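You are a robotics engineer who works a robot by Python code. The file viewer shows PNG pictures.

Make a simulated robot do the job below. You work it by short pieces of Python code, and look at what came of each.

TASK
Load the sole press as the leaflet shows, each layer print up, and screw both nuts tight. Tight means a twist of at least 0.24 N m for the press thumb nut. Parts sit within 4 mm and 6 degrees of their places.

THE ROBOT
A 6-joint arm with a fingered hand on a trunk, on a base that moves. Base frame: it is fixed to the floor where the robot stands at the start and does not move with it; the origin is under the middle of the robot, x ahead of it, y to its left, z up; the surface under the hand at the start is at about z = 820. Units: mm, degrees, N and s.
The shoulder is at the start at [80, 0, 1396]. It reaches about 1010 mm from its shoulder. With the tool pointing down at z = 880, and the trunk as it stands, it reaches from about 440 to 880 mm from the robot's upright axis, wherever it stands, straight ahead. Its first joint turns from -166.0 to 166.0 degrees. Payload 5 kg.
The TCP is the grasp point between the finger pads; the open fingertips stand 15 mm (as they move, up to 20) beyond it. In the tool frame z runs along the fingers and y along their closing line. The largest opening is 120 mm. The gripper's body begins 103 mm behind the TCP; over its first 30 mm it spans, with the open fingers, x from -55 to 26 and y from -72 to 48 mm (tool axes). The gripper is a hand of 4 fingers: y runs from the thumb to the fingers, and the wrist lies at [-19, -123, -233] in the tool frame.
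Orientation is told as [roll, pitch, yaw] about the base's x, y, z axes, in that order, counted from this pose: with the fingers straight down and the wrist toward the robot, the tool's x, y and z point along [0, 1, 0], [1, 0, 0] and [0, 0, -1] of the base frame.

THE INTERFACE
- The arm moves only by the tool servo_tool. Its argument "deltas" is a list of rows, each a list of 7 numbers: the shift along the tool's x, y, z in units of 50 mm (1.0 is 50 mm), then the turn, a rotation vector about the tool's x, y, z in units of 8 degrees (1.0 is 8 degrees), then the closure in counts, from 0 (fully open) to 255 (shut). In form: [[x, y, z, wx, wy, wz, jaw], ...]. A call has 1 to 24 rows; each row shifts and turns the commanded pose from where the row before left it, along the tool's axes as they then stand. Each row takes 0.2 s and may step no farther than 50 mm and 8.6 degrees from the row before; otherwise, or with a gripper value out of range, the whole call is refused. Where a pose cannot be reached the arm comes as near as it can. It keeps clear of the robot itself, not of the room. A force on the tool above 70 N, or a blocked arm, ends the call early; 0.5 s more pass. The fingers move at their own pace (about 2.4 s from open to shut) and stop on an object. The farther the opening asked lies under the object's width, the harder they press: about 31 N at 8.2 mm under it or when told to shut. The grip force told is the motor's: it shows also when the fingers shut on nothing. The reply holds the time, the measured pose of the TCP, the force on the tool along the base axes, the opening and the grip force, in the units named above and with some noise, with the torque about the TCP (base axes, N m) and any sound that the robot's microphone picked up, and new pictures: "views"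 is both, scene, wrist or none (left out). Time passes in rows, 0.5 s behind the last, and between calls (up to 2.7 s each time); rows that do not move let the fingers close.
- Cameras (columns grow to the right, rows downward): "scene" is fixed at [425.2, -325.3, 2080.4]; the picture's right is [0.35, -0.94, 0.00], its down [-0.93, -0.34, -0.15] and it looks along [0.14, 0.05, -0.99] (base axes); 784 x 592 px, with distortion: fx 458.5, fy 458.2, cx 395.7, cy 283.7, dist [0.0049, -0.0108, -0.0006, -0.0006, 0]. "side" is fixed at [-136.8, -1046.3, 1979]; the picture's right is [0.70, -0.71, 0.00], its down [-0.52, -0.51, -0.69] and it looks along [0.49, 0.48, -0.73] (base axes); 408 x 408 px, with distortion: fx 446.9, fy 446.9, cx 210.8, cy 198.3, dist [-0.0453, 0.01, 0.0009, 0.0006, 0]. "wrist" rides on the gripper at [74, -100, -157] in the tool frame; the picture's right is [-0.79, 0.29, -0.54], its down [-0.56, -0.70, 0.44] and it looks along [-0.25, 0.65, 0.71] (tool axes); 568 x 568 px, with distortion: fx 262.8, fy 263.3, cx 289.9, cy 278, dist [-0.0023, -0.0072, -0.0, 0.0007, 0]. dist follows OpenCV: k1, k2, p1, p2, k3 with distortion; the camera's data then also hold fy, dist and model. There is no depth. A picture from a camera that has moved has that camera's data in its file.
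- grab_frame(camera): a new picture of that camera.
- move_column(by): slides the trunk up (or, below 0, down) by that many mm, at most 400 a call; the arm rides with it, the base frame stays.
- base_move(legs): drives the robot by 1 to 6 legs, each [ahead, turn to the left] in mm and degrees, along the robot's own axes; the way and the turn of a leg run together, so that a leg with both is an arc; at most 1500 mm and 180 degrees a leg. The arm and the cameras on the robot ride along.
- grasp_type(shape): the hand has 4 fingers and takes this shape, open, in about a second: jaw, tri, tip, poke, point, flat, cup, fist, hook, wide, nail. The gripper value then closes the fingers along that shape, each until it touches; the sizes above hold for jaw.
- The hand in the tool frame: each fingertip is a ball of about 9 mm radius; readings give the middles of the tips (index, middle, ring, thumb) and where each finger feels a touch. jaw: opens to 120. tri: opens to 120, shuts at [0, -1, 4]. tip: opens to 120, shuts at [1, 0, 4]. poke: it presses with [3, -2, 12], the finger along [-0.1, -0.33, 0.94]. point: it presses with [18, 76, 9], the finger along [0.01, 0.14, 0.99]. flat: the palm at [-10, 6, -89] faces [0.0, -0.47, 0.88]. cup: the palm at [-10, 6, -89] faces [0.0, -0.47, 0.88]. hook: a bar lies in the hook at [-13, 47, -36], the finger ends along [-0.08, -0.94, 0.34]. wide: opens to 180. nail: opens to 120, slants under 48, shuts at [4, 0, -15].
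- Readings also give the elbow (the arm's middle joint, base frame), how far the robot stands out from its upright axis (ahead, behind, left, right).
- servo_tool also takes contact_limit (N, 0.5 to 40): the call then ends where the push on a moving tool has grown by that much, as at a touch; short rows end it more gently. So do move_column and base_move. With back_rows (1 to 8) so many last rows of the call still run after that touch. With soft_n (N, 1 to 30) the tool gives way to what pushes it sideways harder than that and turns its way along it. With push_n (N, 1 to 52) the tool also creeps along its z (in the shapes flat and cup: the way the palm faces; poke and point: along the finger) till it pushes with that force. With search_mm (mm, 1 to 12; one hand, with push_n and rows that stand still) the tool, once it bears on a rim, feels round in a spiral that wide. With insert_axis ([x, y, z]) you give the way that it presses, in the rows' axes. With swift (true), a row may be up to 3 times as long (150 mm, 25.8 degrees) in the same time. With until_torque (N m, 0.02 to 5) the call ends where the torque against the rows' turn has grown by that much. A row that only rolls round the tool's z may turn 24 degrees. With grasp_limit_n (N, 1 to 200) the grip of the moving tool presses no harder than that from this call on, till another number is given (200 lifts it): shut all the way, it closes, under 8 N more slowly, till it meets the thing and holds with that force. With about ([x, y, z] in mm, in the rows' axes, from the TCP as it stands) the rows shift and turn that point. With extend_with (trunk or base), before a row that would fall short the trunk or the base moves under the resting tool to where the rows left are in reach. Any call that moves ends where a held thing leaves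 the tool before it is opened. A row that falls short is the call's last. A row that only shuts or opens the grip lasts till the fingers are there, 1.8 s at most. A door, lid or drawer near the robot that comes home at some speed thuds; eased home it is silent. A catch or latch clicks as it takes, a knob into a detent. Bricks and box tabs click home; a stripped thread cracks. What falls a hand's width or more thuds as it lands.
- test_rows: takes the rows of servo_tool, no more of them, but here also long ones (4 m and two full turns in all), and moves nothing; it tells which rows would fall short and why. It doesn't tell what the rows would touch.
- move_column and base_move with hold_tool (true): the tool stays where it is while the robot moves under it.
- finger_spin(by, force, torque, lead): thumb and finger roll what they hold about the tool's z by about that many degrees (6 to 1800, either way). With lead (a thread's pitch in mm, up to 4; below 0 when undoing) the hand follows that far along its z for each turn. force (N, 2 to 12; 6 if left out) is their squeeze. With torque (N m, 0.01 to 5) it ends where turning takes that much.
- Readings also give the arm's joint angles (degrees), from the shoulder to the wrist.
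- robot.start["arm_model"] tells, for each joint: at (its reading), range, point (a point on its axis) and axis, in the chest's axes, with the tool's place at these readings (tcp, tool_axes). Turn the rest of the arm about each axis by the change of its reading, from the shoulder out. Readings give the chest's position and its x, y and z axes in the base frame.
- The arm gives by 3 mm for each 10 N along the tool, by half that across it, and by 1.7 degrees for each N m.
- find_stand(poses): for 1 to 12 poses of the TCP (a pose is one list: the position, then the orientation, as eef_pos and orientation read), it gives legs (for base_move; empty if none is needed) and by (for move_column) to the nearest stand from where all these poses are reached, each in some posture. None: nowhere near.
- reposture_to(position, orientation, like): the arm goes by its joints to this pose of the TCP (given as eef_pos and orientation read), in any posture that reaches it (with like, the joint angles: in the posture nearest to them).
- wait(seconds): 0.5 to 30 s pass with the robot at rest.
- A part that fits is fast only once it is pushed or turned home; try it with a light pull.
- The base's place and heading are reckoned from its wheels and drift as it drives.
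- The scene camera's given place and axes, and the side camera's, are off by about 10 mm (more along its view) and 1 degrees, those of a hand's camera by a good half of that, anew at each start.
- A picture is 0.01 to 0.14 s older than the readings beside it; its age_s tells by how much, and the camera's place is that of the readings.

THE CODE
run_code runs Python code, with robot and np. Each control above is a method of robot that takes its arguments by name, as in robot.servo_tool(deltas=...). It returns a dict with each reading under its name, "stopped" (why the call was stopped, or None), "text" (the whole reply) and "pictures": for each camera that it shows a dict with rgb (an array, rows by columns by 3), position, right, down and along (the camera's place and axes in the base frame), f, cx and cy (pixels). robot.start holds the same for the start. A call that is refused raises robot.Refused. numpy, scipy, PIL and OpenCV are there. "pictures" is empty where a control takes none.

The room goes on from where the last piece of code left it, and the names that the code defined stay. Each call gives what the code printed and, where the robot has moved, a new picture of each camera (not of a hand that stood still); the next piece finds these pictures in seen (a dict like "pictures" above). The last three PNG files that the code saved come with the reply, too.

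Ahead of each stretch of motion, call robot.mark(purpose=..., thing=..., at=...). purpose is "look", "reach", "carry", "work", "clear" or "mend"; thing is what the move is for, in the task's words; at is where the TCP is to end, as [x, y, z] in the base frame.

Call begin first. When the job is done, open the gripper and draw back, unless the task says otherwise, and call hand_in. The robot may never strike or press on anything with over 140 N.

Request:
begin()

```text
The code runs in /workdir/runs/start0.
time_s: 0.0
eef_pos: [571.8, -428.7, 1091.5]
orientation: [0.0, 0.0, 0.0]
contact_force: [-0.6, -0.2, 0.3]
ft_torque: [0.02, -0.01, -0.01]
opening: 119.7
finger_force: 0.0
shape: jaw
fingertips: [[8.7, 67.9, 3.4], [-13.9, 68.7, 4.8], [-34.9, 69.0, 0.2], [0.1, -69.4, 2.5]]
joint angles: [50.6, 42.6, 0.0, 90.0, 28.7, -105.1, -36.1]
elbow: [272.9, -236.2, 1124.2]
trunk travel left (down, up): [-675.0, 165.0]
robot x, y, heading: [0.6, 0.3, 0.2]
stands out: [663.0, 296.0, 338.0, 503.0]
chest position: [-0.8, 0.1, 1397.0]
chest axes: [[1.0, 0.0, -0.0001], [0.0, 1.0, 0.0002], [0.0001, -0.0002, 1.0]]
at 0 s; pictures: scene, wrist, side
```

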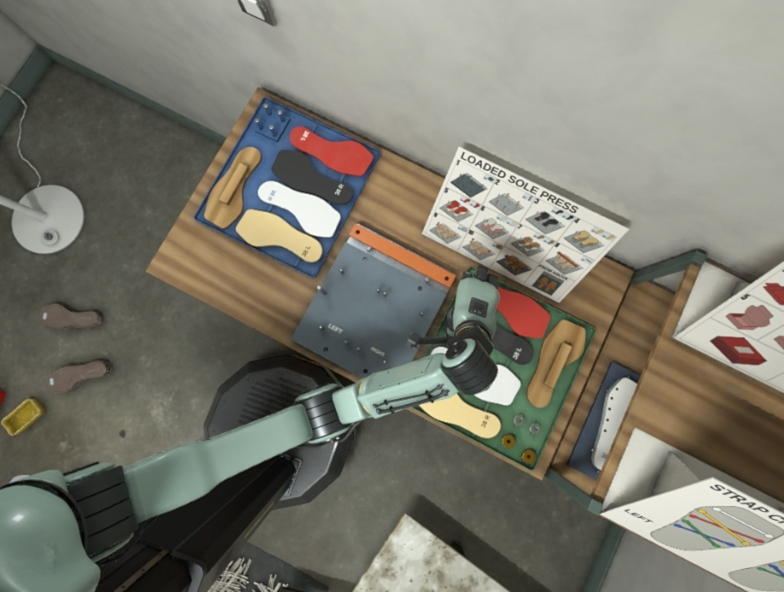

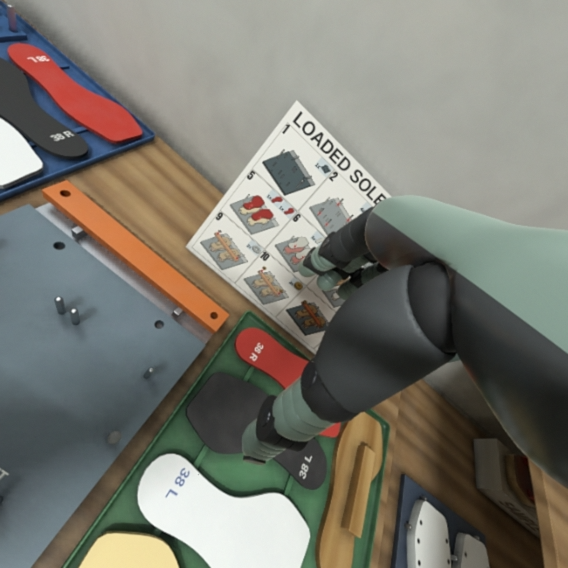

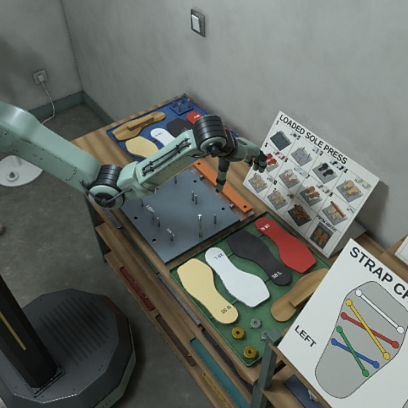

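```python
import cv2, json
from PIL import Image
print(robot.start.keys())
print({k:v for k,v in robot.start.items() if k not in('pictures','text')})
P=robot.start['pictures']
for k,v in P.items():
    print(k,{a:b for a,b in v.items() if a!='rgb'}, v['rgb'].shape)
def crop(rgb,x0,y0,x1,y1,s,name):
    im=Image.fromarray(rgb[y0:y1,x0:x1]).resize((int((x1-x0)*s),int((y1-y0)*s)),Image.LANCZOS); im.save(name); return im
crop(P['scene']['rgb'],415,135,640,310,6,'a.png')
crop(P['side']['rgb'],235,100,390,265,7,'b.png')
crop(P['wrist']['rgb'],175,90,400,360,5,'c.png')
```

```text
dict_keys(['stopped', 'text', 'time_s', 'eef_pos', 'orientation', 'contact_force', 'ft_torque', 'opening', 'finger_force', 'shape', 'fingertips', 'joint angles', 'elbow', 'trunk travel left (down, up)', 'robot x, y, heading', 'stands out', 'chest position', 'chest axes', 'pictures', 'arm_model'])
{'stopped': None, 'time_s': 0.0, 'eef_pos': [571.8, -428.7, 1091.5], 'orientation': [0.0, 0.0, 0.0], 'contact_force': [-0.6, -0.2, 0.3], 'ft_torque': [0.02, -0.01, -0.01], 'opening': 119.7, 'finger_force': 0.0, 'shape': 'jaw', 'fingertips': [[8.7, 67.9, 3.4], [-13.9, 68.7, 4.8], [-34.9, 69.0, 0.2], [0.1, -69.4, 2.5]], 'joint angles': [50.6, 42.6, 0.0, 90.0, 28.7, -105.1, -36.1], 'elbow': [272.9, -236.2, 1124.2], 'trunk travel left (down, up)': [-675.0, 165.0], 'robot x, y, heading': [0.6, 0.3, 0.2], 'stands out': [663.0, 296.0, 338.0, 503.0], 'chest position': [-0.8, 0.1, 1397.0], 'chest axes': [[1.0, 0.0, -0.0001], [0.0, 1.0, 0.0002], [0.0001, -0.0002, 1.0]], 'arm_model': {'at': [50.58, 42.63, 0.0, 90.02, 28.75, -105.07, -36.06], 'range': [[-164.0, 164.0], [-66.0, 124.0], [0.0, 0.0], [2.0, 147.0], [-164.0, 164.0], [-115.0, 115.0], [-172.0, 172.0]], 'point': [[79.9, 0.2, 105.1], [79.9, 0.2, 0.1], [132.4, -63.7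, -89.8], [273.1, -234.8, -273.2], [340.5, -316.9, -228.0], [448.4, -448.2, -71.4], [490.5, -448.2, -127.3]], 'axis': [[0.0001, -0.0002, -1.0], [-0.7725, -0.635, 0.0], [0.0, 0.0, 0.0], [-0.7725, -0.635, 0.0], [0.467, -0.5681, 0.6776], [-0.4704, -0.8085, -0.3537], [0.6016, -0.0005, -0.7988]], 'slides': [False, False, False, False, False, False, False], 'tcp': [571.3, -428.9, -304.4], 'tool_axes': [[0.0002, 1.0, -0.0005], [1.0, -0.0002, -0.0003], [-0.0003, -0.0005, -1.0]]}}
scene {'position': array([ 425.2, -325.3, 2080.4]), 'right': array([ 0.3491, -0.9371,  0.    ]), 'down': array([-0.9258, -0.3449, -0.1545]), 'along': array([ 0.1448,  0.0539, -0.988 ]), 'f': 458.5, 'cx': 395.7, 'cy': 283.7, 'fy': 458.2, 'dist': array([ 0.0049, -0.0108, -0.0006, -0.0006,  0.    ]), 'model': 'radial', 'age_s': 0.082} (592, 784, 3)
wrist {'position': array([ 471.3, -355.6, 1248.7]), 'right': array([ 0.2884, -0.7896,  0.5415]), 'down': array([-0.7006, -0.5596, -0.4426]), 'along': array([ 0.6526, -0.2518, -0.7147]), 'f': 262.8, 'cx': 289.9, 'cy': 278.0, 'fy': 263.3, 'dist': array([-0.0023, -0.0072, -0.    ,  0.0007,  0.    ]), 'model': 'radial', 'age_s': 0.023} (568, 568, 3)
side {'position': array([ -136.8, -1046.3,  1979. ]), 'right': array([ 0.704 , -0.7102,  0.    ]), 'down': array([-0.5164, -0.5118, -0.6866]), 'along': array([ 0.4876,  0.4833, -0.727 ]), 'f': 446.9, 'cx': 210.8, 'cy': 198.3, 'fy': 446.9, 'dist': array([-0.0453,  0.01  ,  0.0009,  0.0006,  0.    ]), 'model': 'radial', 'age_s': 0.092} (408, 408, 3)
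at 0 s; pictures: a.png, b.png, c.png
```

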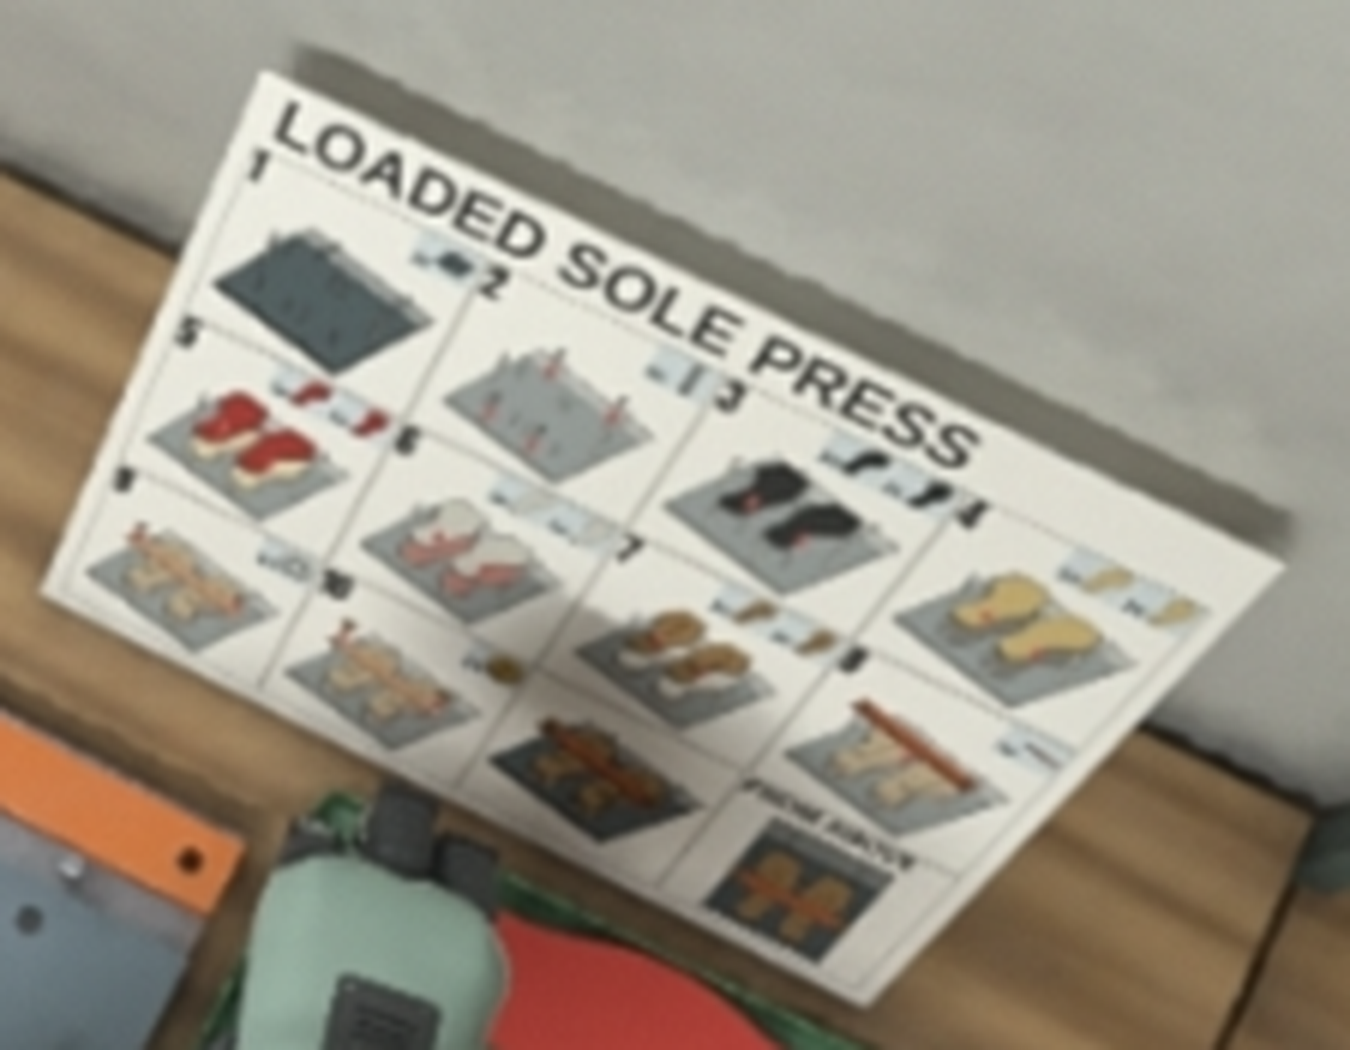

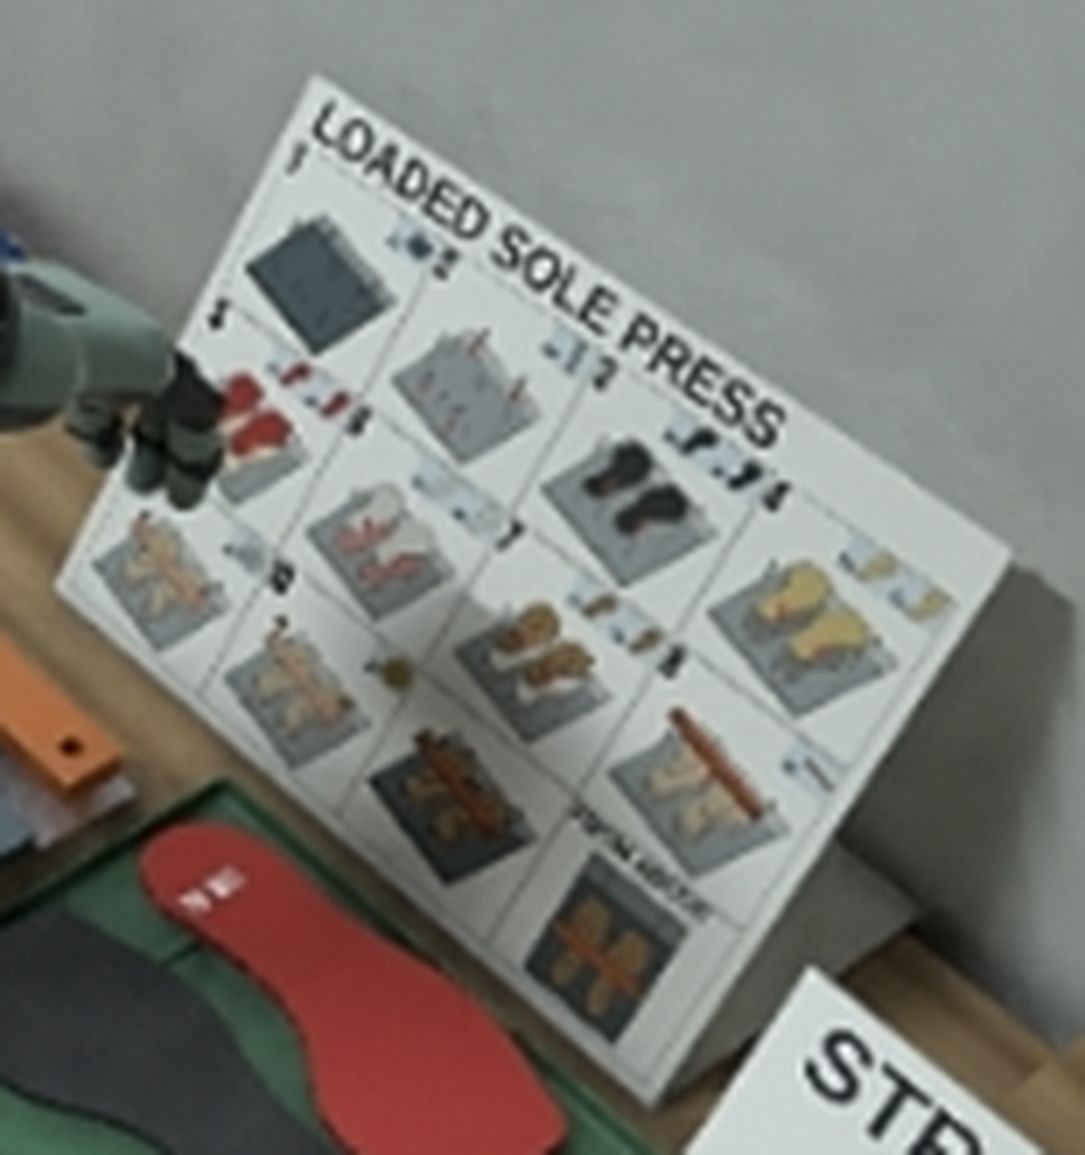

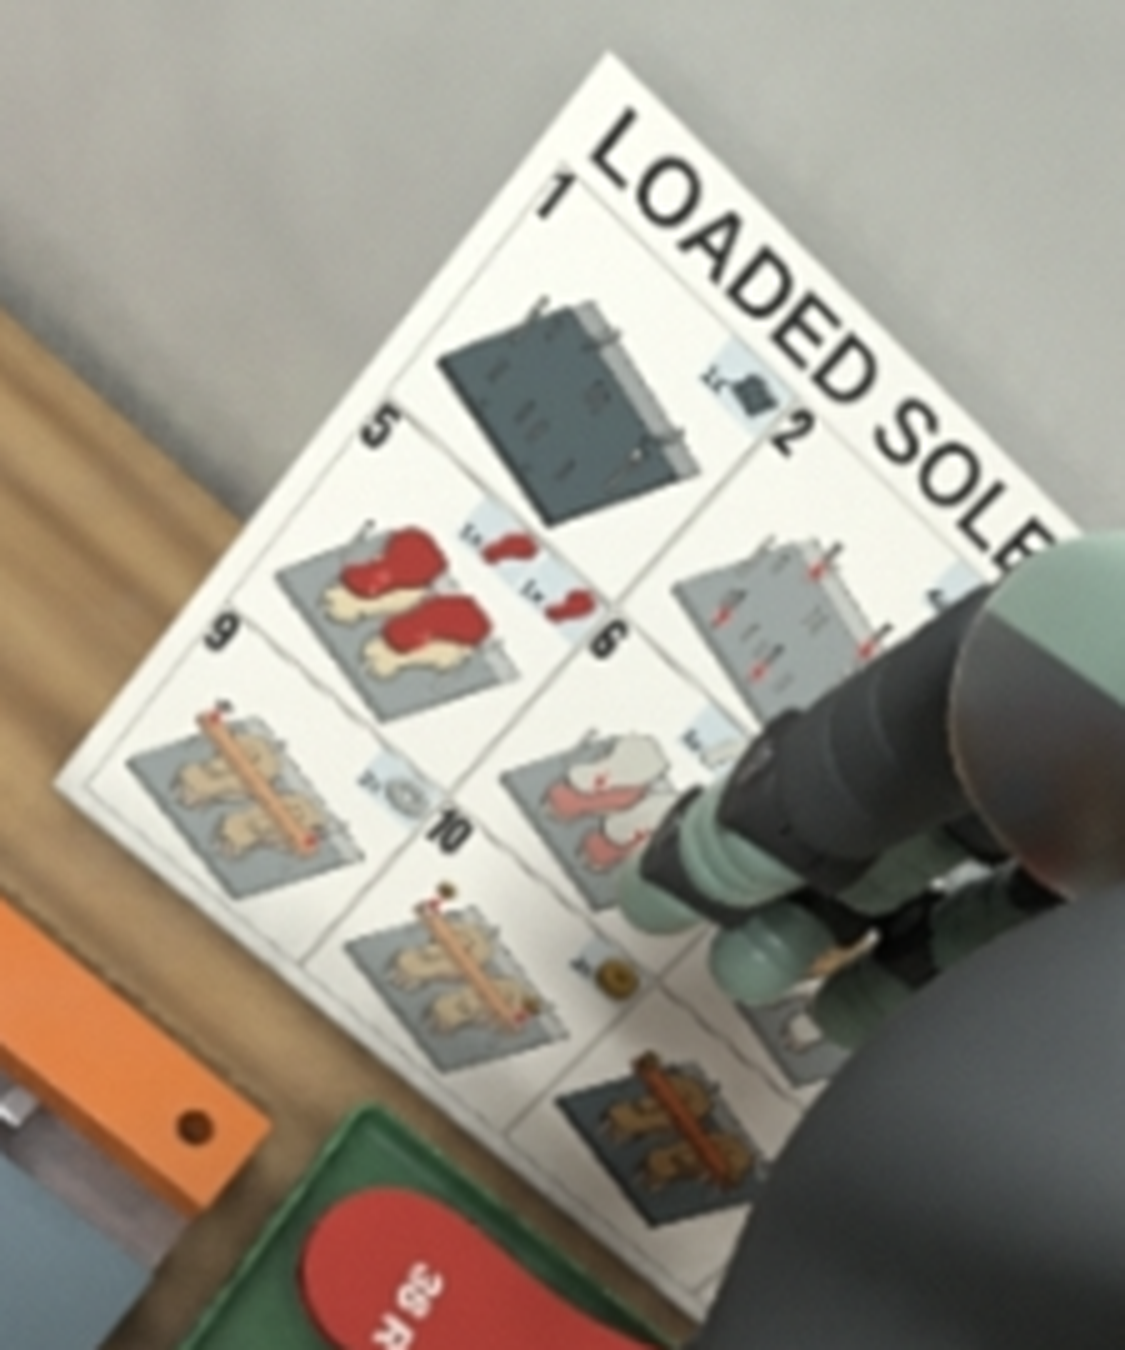

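```python
def avg(cam,n=8):
    fr=[robot.grab_frame(camera=cam) for _ in range(n)]
    p=dict(fr[-1]['pictures'][cam])
    p['rgb']=np.clip(np.mean([f['pictures'][cam]['rgb'].astype(np.float32) for f in fr],0)+.5,0,255).astype(np.uint8)
    return p
S0=avg('scene',12); D0=avg('side',12); W0=avg('wrist',8)
crop(S0['rgb'],180,80,400,290,6,'a.png')
crop(S0['rgb'],280,210,480,390,6,'b.png')
crop(S0['rgb'],400,255,620,485,6,'c.png')
```

```text
at 0 s; pictures: a.png, b.png, c.png
```

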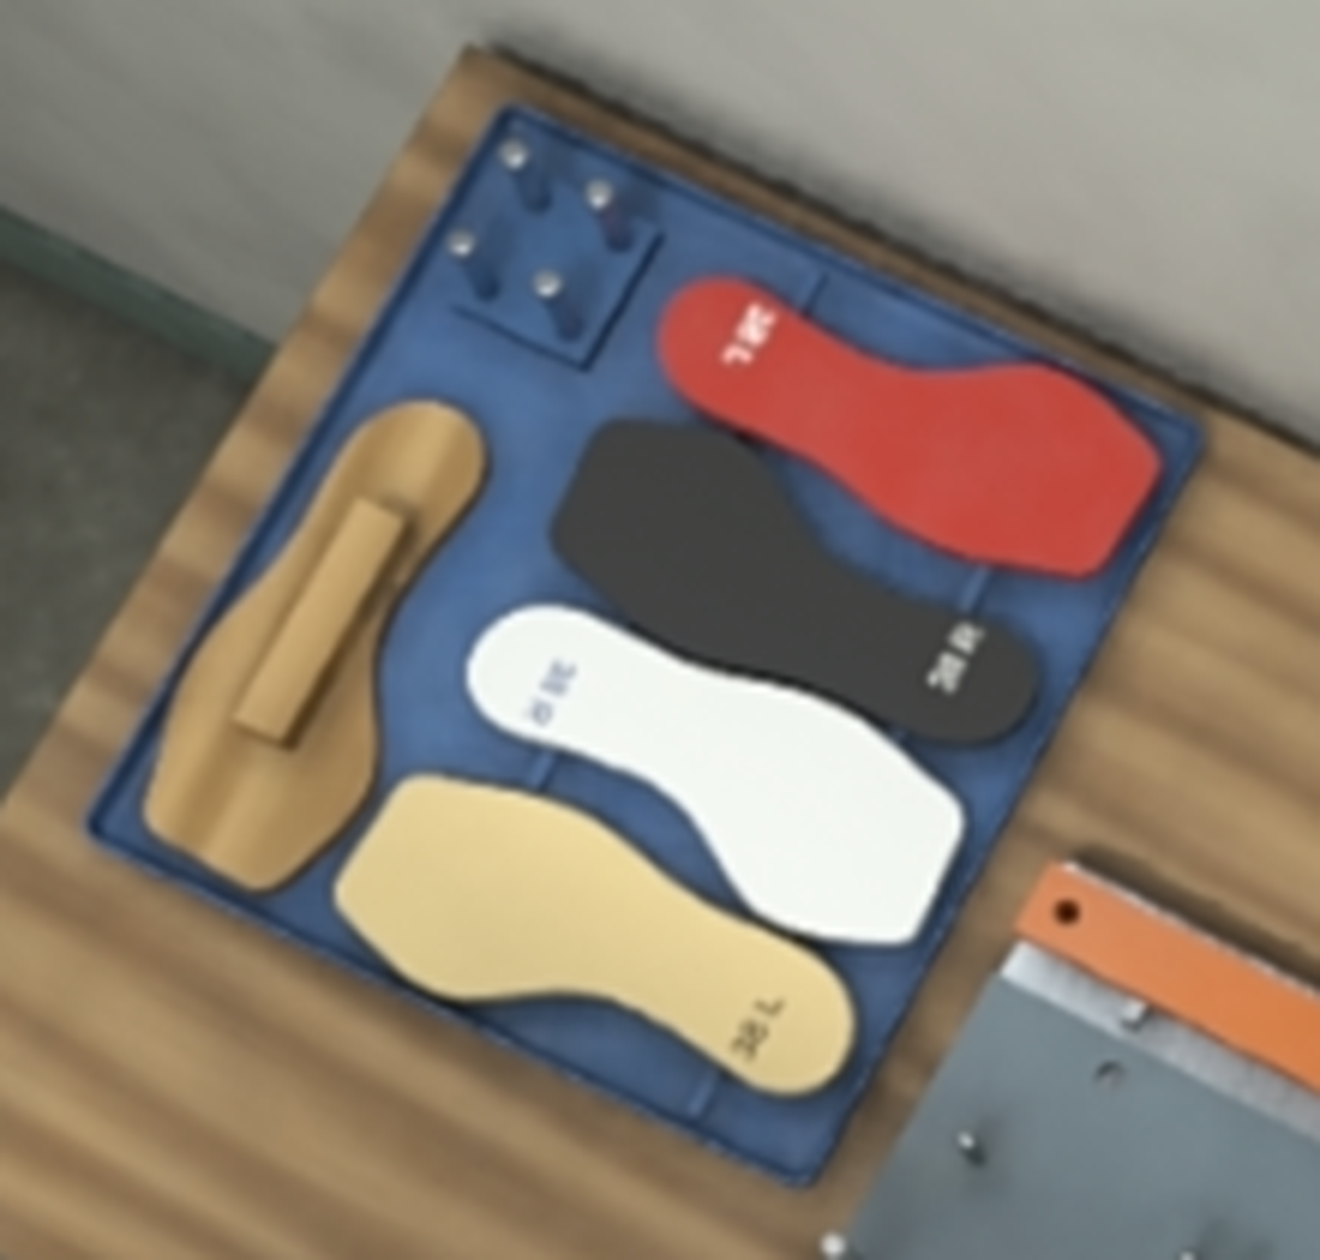

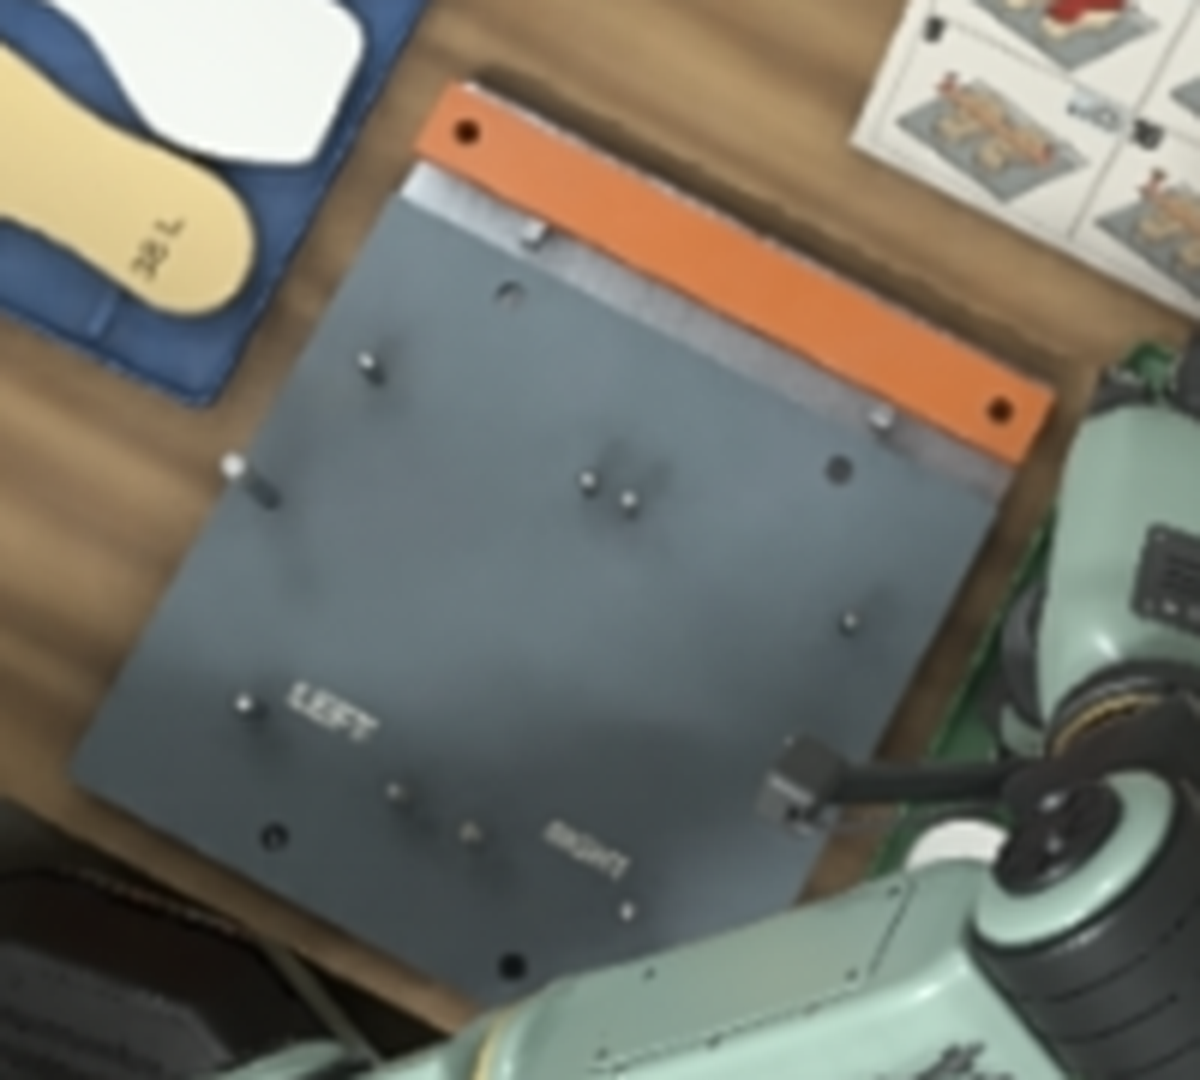

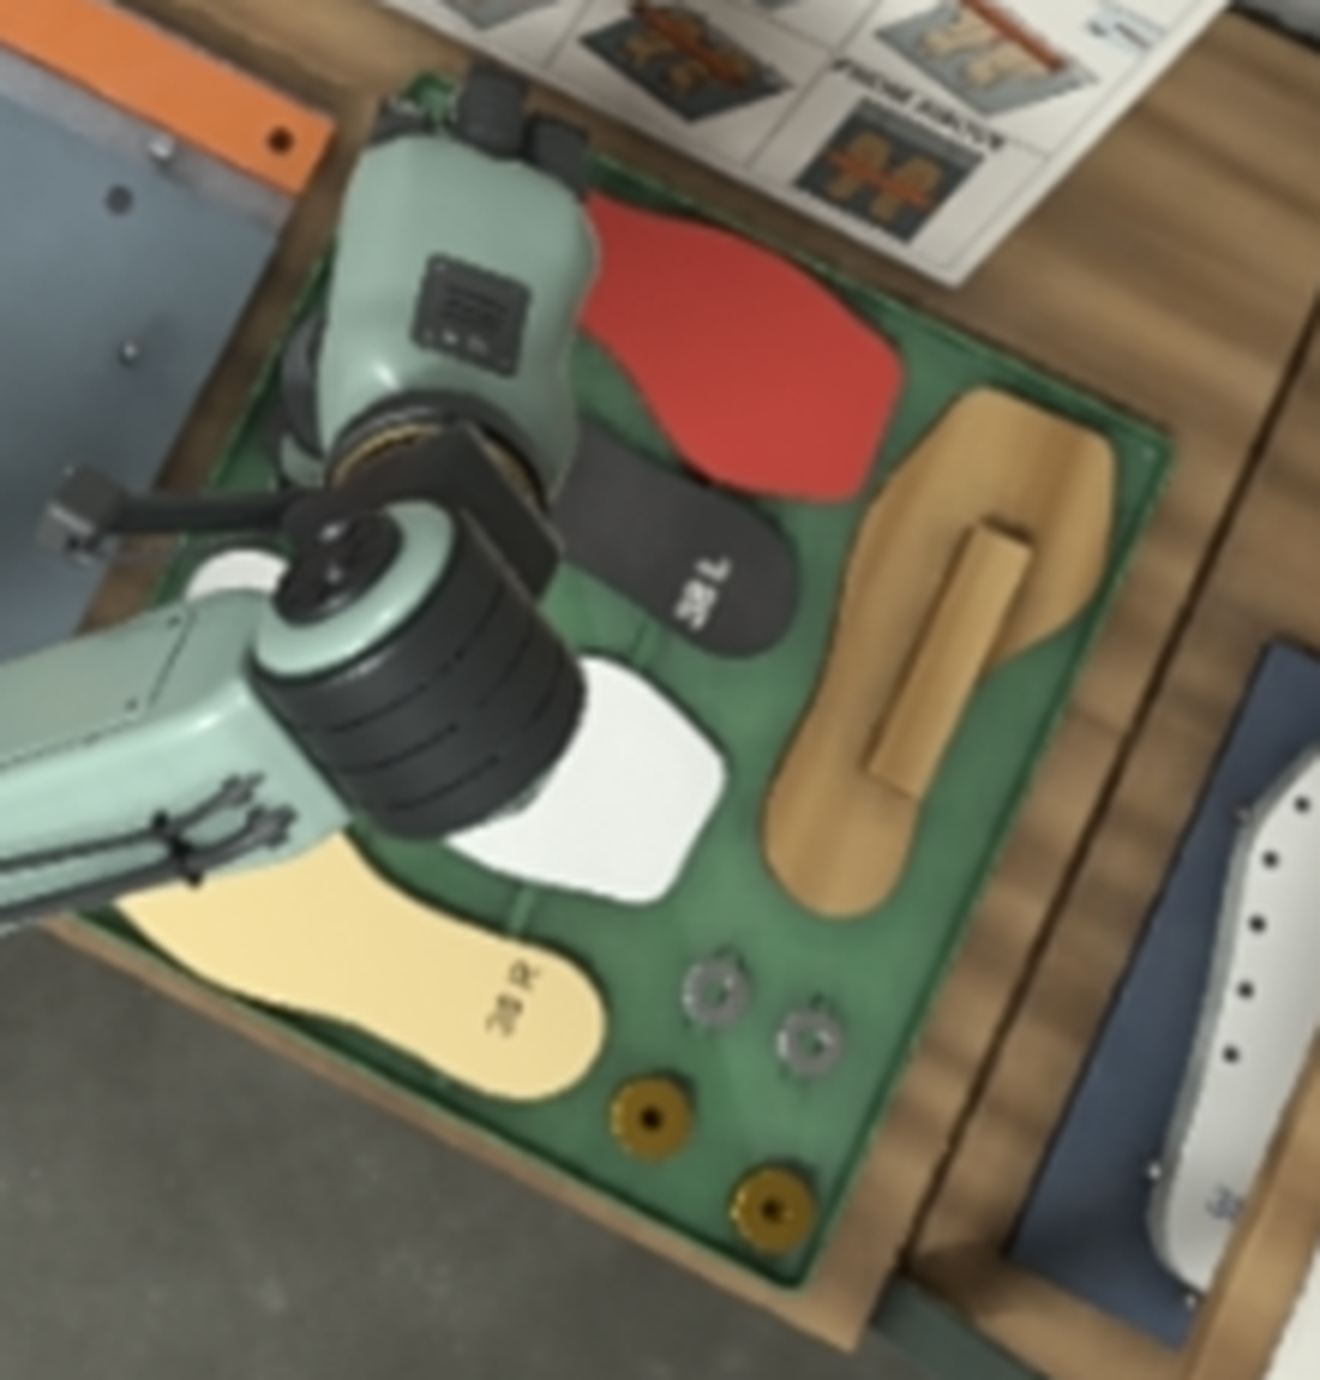

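```python
crop(D0['rgb'],100,80,280,280,7,'a.png')
crop(D0['rgb'],160,200,340,380,7,'b.png')
crop(W0['rgb'],0,0,284,568,3,'c.png')
```

```text
at 0 s; pictures: a.png, b.png, c.png
```

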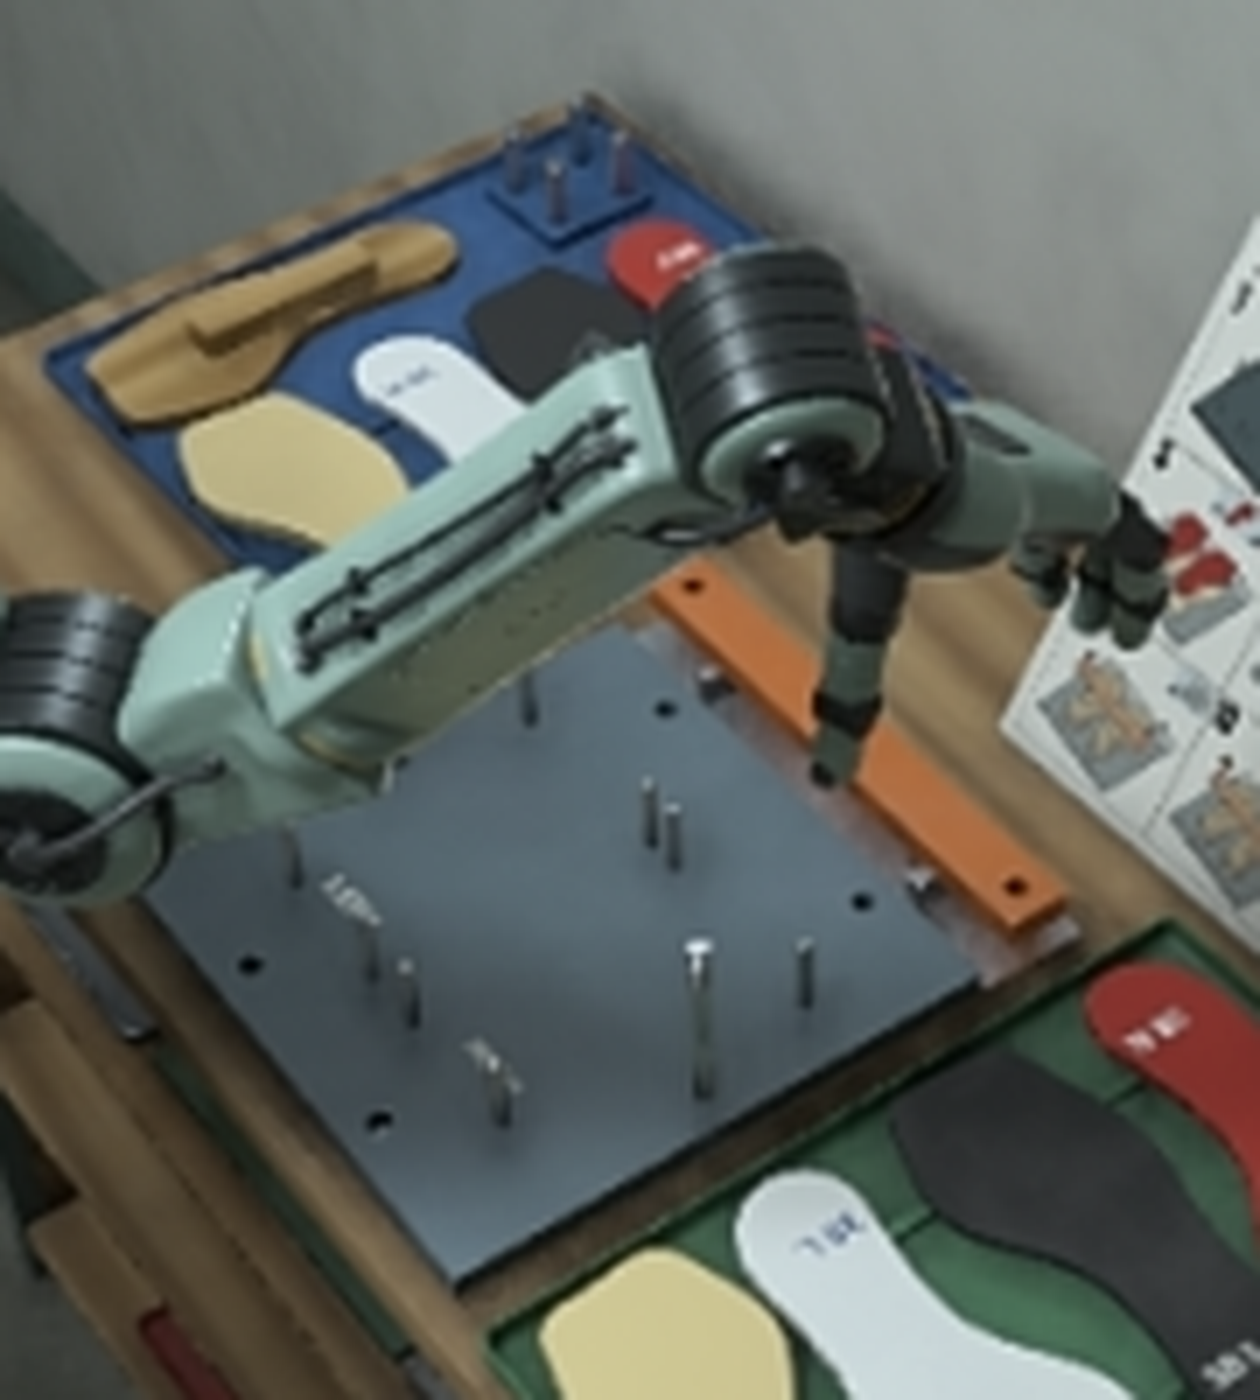

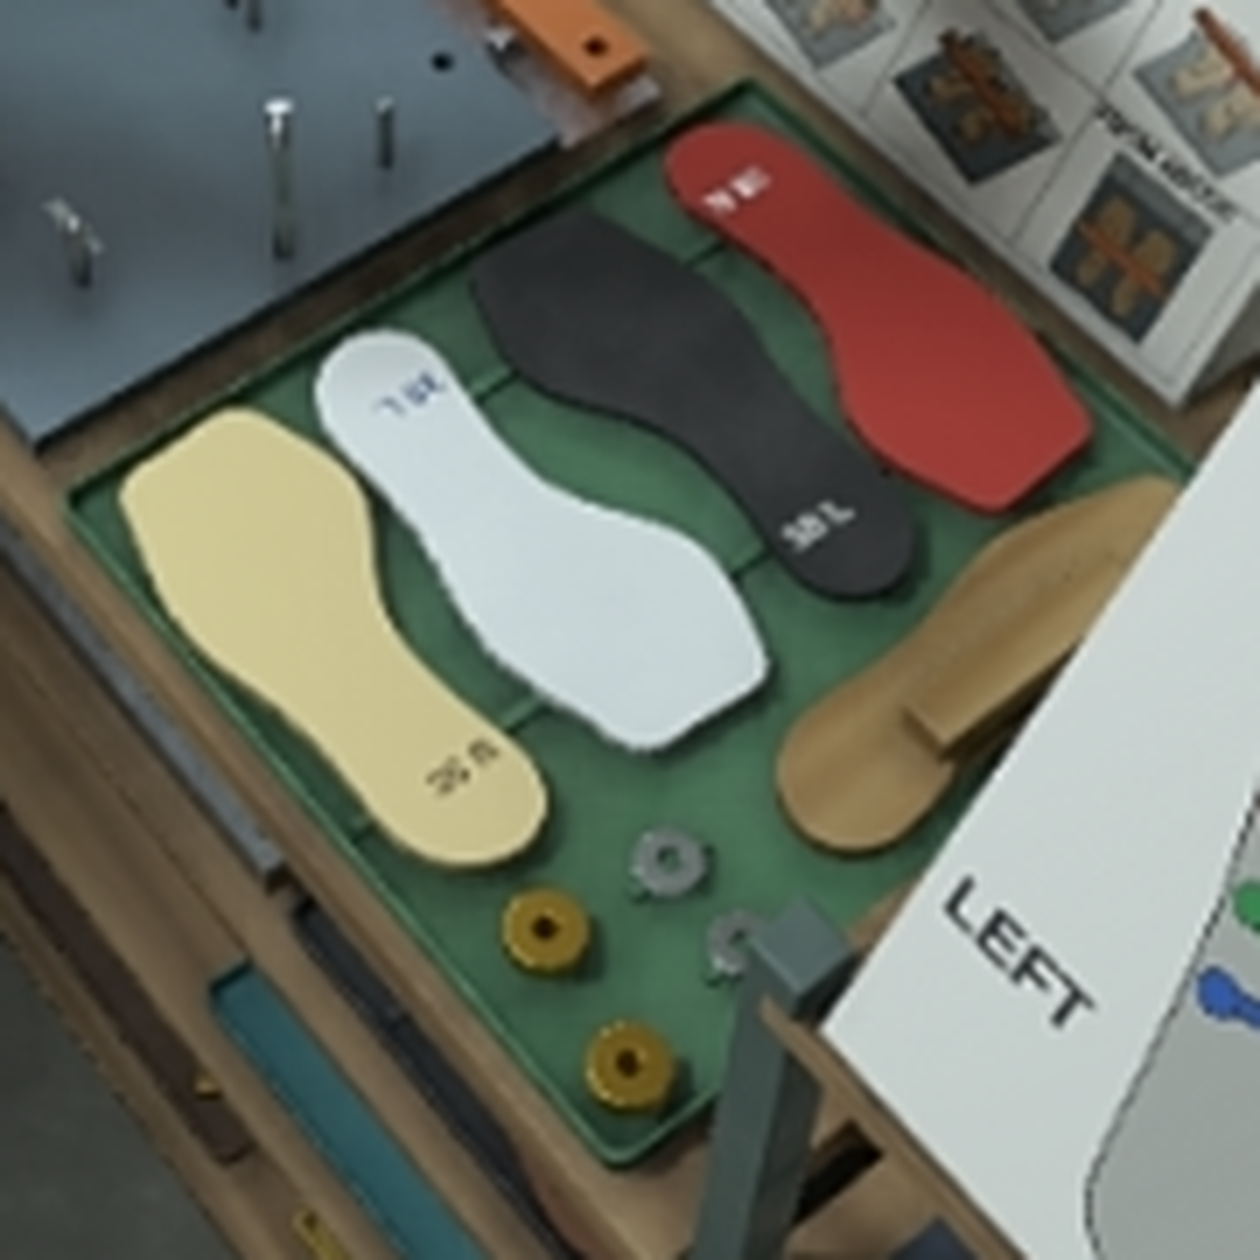

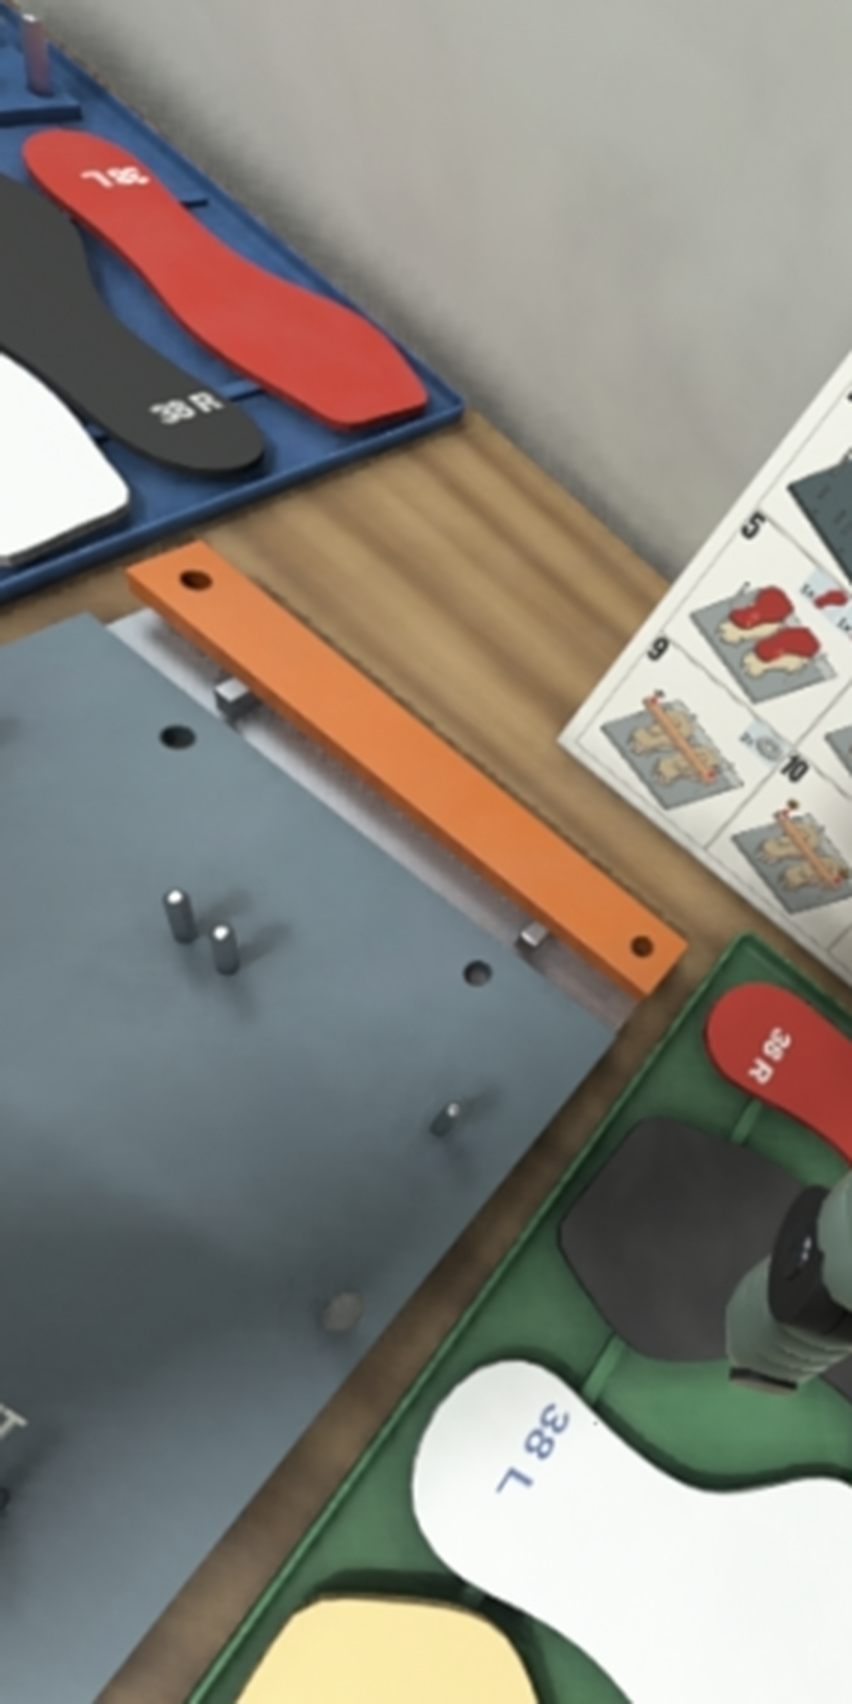

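```python
from scipy.spatial.transform import Rotation as Rot
from scipy.optimize import least_squares
def KD(p): return np.array([[p['f'],0,p['cx']],[0,p.get('fy',p['f']),p['cy']],[0,0,1.]]), np.array(p['dist'],float)
def CR(p):
    M=np.array([p['right'],p['down'],p['along']],float); u,s,vt=np.linalg.svd(M); return u@vt
def proj(p,X):
    X=np.asarray(X,float); sh=X.shape[:-1]; c=(X.reshape(-1,3)-p['position'])@CR(p).T
    x=c[:,0]/c[:,2]; y=c[:,1]/c[:,2]; k1,k2,p1,p2,k3=p['dist']; r2=x*x+y*y; d=1+k1*r2+k2*r2**2+k3*r2**3
    xd=x*d+2*p1*x*y+p2*(r2+2*x*x); yd=y*d+p1*(r2+2*y*y)+2*p2*x*y
    return np.stack([p['f']*xd+p['cx'],p['fy']*yd+p['cy']],-1).reshape(*sh,2)
def ray(p,uv):
    uv=np.asarray(uv,float); K,D=KD(p); n=cv2.undistortPointsIter(uv.reshape(-1,1,2),K,D,None,None,(3,30,1e-9)).reshape(-1,2)
    d=np.c_[n,np.ones(len(n))]@CR(p); d/=np.linalg.norm(d,axis=1,keepdims=True); return d.reshape(*uv.shape[:-1],3)
def onz(p,uv,z):
    d=ray(p,uv); t=(z-p['position'][2])/d[...,2]; return p['position']+d*np.asarray(t)[...,None]
def tri(obs):
    A=np.zeros((3,3));b=np.zeros(3)
    for p,uv in obs:
        d=ray(p,uv); M=np.eye(3)-np.outer(d,d); w=(p['f']/ (np.linalg.norm(np.array([600,-200,820])-p['position'])))**2; A+=w*M;b+=w*M@p['position']
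    X=np.linalg.solve(A,b); return X,[np.round(proj(p,X)-uv,1) for p,uv in obs]
def uc(x,y,x0,y0,s): return np.array([(x+.5)/s-.5+x0,(y+.5)/s-.5+y0])
np.set_printoptions(precision=2,suppress=True,linewidth=150)
sb=lambda x,y:uc(x,y,280,210,6); da=lambda x,y:uc(x,y,100,80,7); wc=lambda x,y:uc(x,y,0,0,3); sa=lambda x,y:uc(x,y,180,80,6); sc=lambda x,y:uc(x,y,400,255,6); db=lambda x,y:uc(x,y,160,200,7)
F={'hLT':[(S0,sb(511,294)),(D0,da(665,709)),(W0,wc(177,737))],
'hRT':[(S0,sb(839,469)),(D0,da(862,902)),(W0,wc(477,973))],
'hLH':[(S0,sb(274,837)),(D0,da(250,965))],
'hRH':[(S0,sb(512,967)),(D0,da(379,1120))],
'barL':[(S0,sb(466,131)),(D0,da(693,585)),(W0,wc(196,580))],
'barR':[(S0,sb(1000,410)),(D0,da(1016,886)),(W0,wc(641,946))],
'gLi':[(S0,sb(587,480)),(D0,da(649,783)),(W0,wc(176,897))],
'gRi':[(S0,sb(628,499)),(D0,da(672,808)),(W0,wc(221,932))],
'gRo':[(S0,sb(849,621)),(D0,da(805,944)),(W0,wc(453,1110))],
'studR':[(D0,da(699,947)),(W0,wc(343,1311))],
'pin1':[(S0,sa(513,155)),(D0,da(577,104))],
'pin2':[(S0,sa(599,193)),(D0,da(622,138)),(W0,wc(31,18))],
'pin3':[(S0,sa(460,243)),(D0,da(513,135))],
'pin4':[(S0,sa(546,284)),(D0,da(555,165))],
'nut1':[(S0,sc(651,1118)),(D0,db(545,928))],
'nut2':[(S0,sc(771,1209)),(D0,db(629,1063))],
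'wash1':[(S0,sc(715,992)),(D0,db(668,860))],
}
for k,o in F.items():
    print(k,*tri(o))
def ortho(p,x0,x1,y0,y1,z,s,name=None,grid=50):
    # picture: up = +x, left = +y
    xs=x1-np.arange(int((x1-x0)*s))/s; ys=y1-np.arange(int((y1-y0)*s))/s
    X=np.stack(np.broadcast_arrays(xs[:,None],ys[None,:],np.array(z,float)),-1); uv=proj(p,X).astype(np.float32)
    im=cv2.remap(p['rgb'],uv[...,0],uv[...,1],cv2.INTER_CUBIC)
    if name:
        o=im.copy()
        if grid:
            for x in range(int(np.ceil(x0/grid)*grid),int(x1),grid):
                r=int((x1-x)*s); cv2.line(o,(0,r),(12,r),(255,255,0),1); cv2.putText(o,str(x),(14,r+4),0,.45,(255,255,0),1)
                for y in range(int(np.ceil(y0/grid)*grid),int(y1),grid): cv2.drawMarker(o,(int((y1-y)*s),r),(255,0,255),0,5,1)
            for y in range(int(np.ceil(y0/grid)*grid),int(y1),grid):
                c=int((y1-y)*s); cv2.line(o,(c,0),(c,12),(255,255,0),1); cv2.putText(o,str(y),(c-15,26),0,.45,(255,255,0),1)
        Image.fromarray(o).save(name)
    return im
ortho(S0,250,1050,-900,450,830,1.2,'a.png');
```

```text
hLT [ 656.34 -155.77  811.19] [array([ 3.3, -1.9]), array([-3.6,  0.4]), array([-0.9,  0.1])]
hRT [ 627.42 -333.79  818.21] [array([ 4.5, -0.2]), array([-2.8,  0.7]), array([-2. , -1.1])]
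hLH [ 381.46 -146.15  822.73] [array([ 3. , -1.7]), array([-4.6,  0. ])]
hRH [ 364.23 -267.13  823.84] [array([ 2.6, -1.6]), array([-4.2,  0.2])]
barL [ 718.79 -113.06  837.68] [array([ 3.9, -2.4]), array([-3.7, -0.6]), array([-1.5,  0.8])]
barR [ 673.46 -394.92  845.53] [array([5.1, 0.3]), array([-2.5, -0.1]), array([-2.2, -1. ])]
gLi [ 579.23 -225.86  859.07] [array([ 3.6, -1.5]), array([-4. ,  0.9]), array([-1.1, -0.6])]
gRi [ 576.67 -246.4   857.15] [array([ 3.6, -1.1]), array([-3.7,  1.1]), array([-1.1, -1.1])]
gRo [ 556.09 -361.46  866.86] [array([4.6, 0.3]), array([-3.3,  0.6]), array([-1.9, -1.8])]
studR [ 480.69 -370.79  934.79] [array([-3.1,  0.3]), array([ 3.1, -1.5])]
pin1 [978.6 274.8 836.9] [array([ 4.2, -2.2]), array([-5.1,  0.3])]
pin2 [965.21 211.76 863.52] [array([ 5.9, -2.3]), array([-4.4, -2.8]), array([-1.7,  1.3])]
pin3 [928.17 281.46 835.01] [array([ 4.3, -2.2]), array([-5.2,  0.2])]
pin4 [921.65 233.13 838.27] [array([ 4.2, -2.2]), array([-5.2,  0.3])]
nut1 [ 322.65 -684.93  818.82] [array([ 1.5, -0.8]), array([-2.7,  0.4])]
nut2 [ 304.3  -746.3   818.57] [array([ 1.4, -0.8]), array([-2.6,  0.4])]
wash1 [ 383.41 -697.52  809.61] [array([ 1.5, -0.8]), array([-2.7,  0.4])]
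at 0 s; pictures: a.png
```

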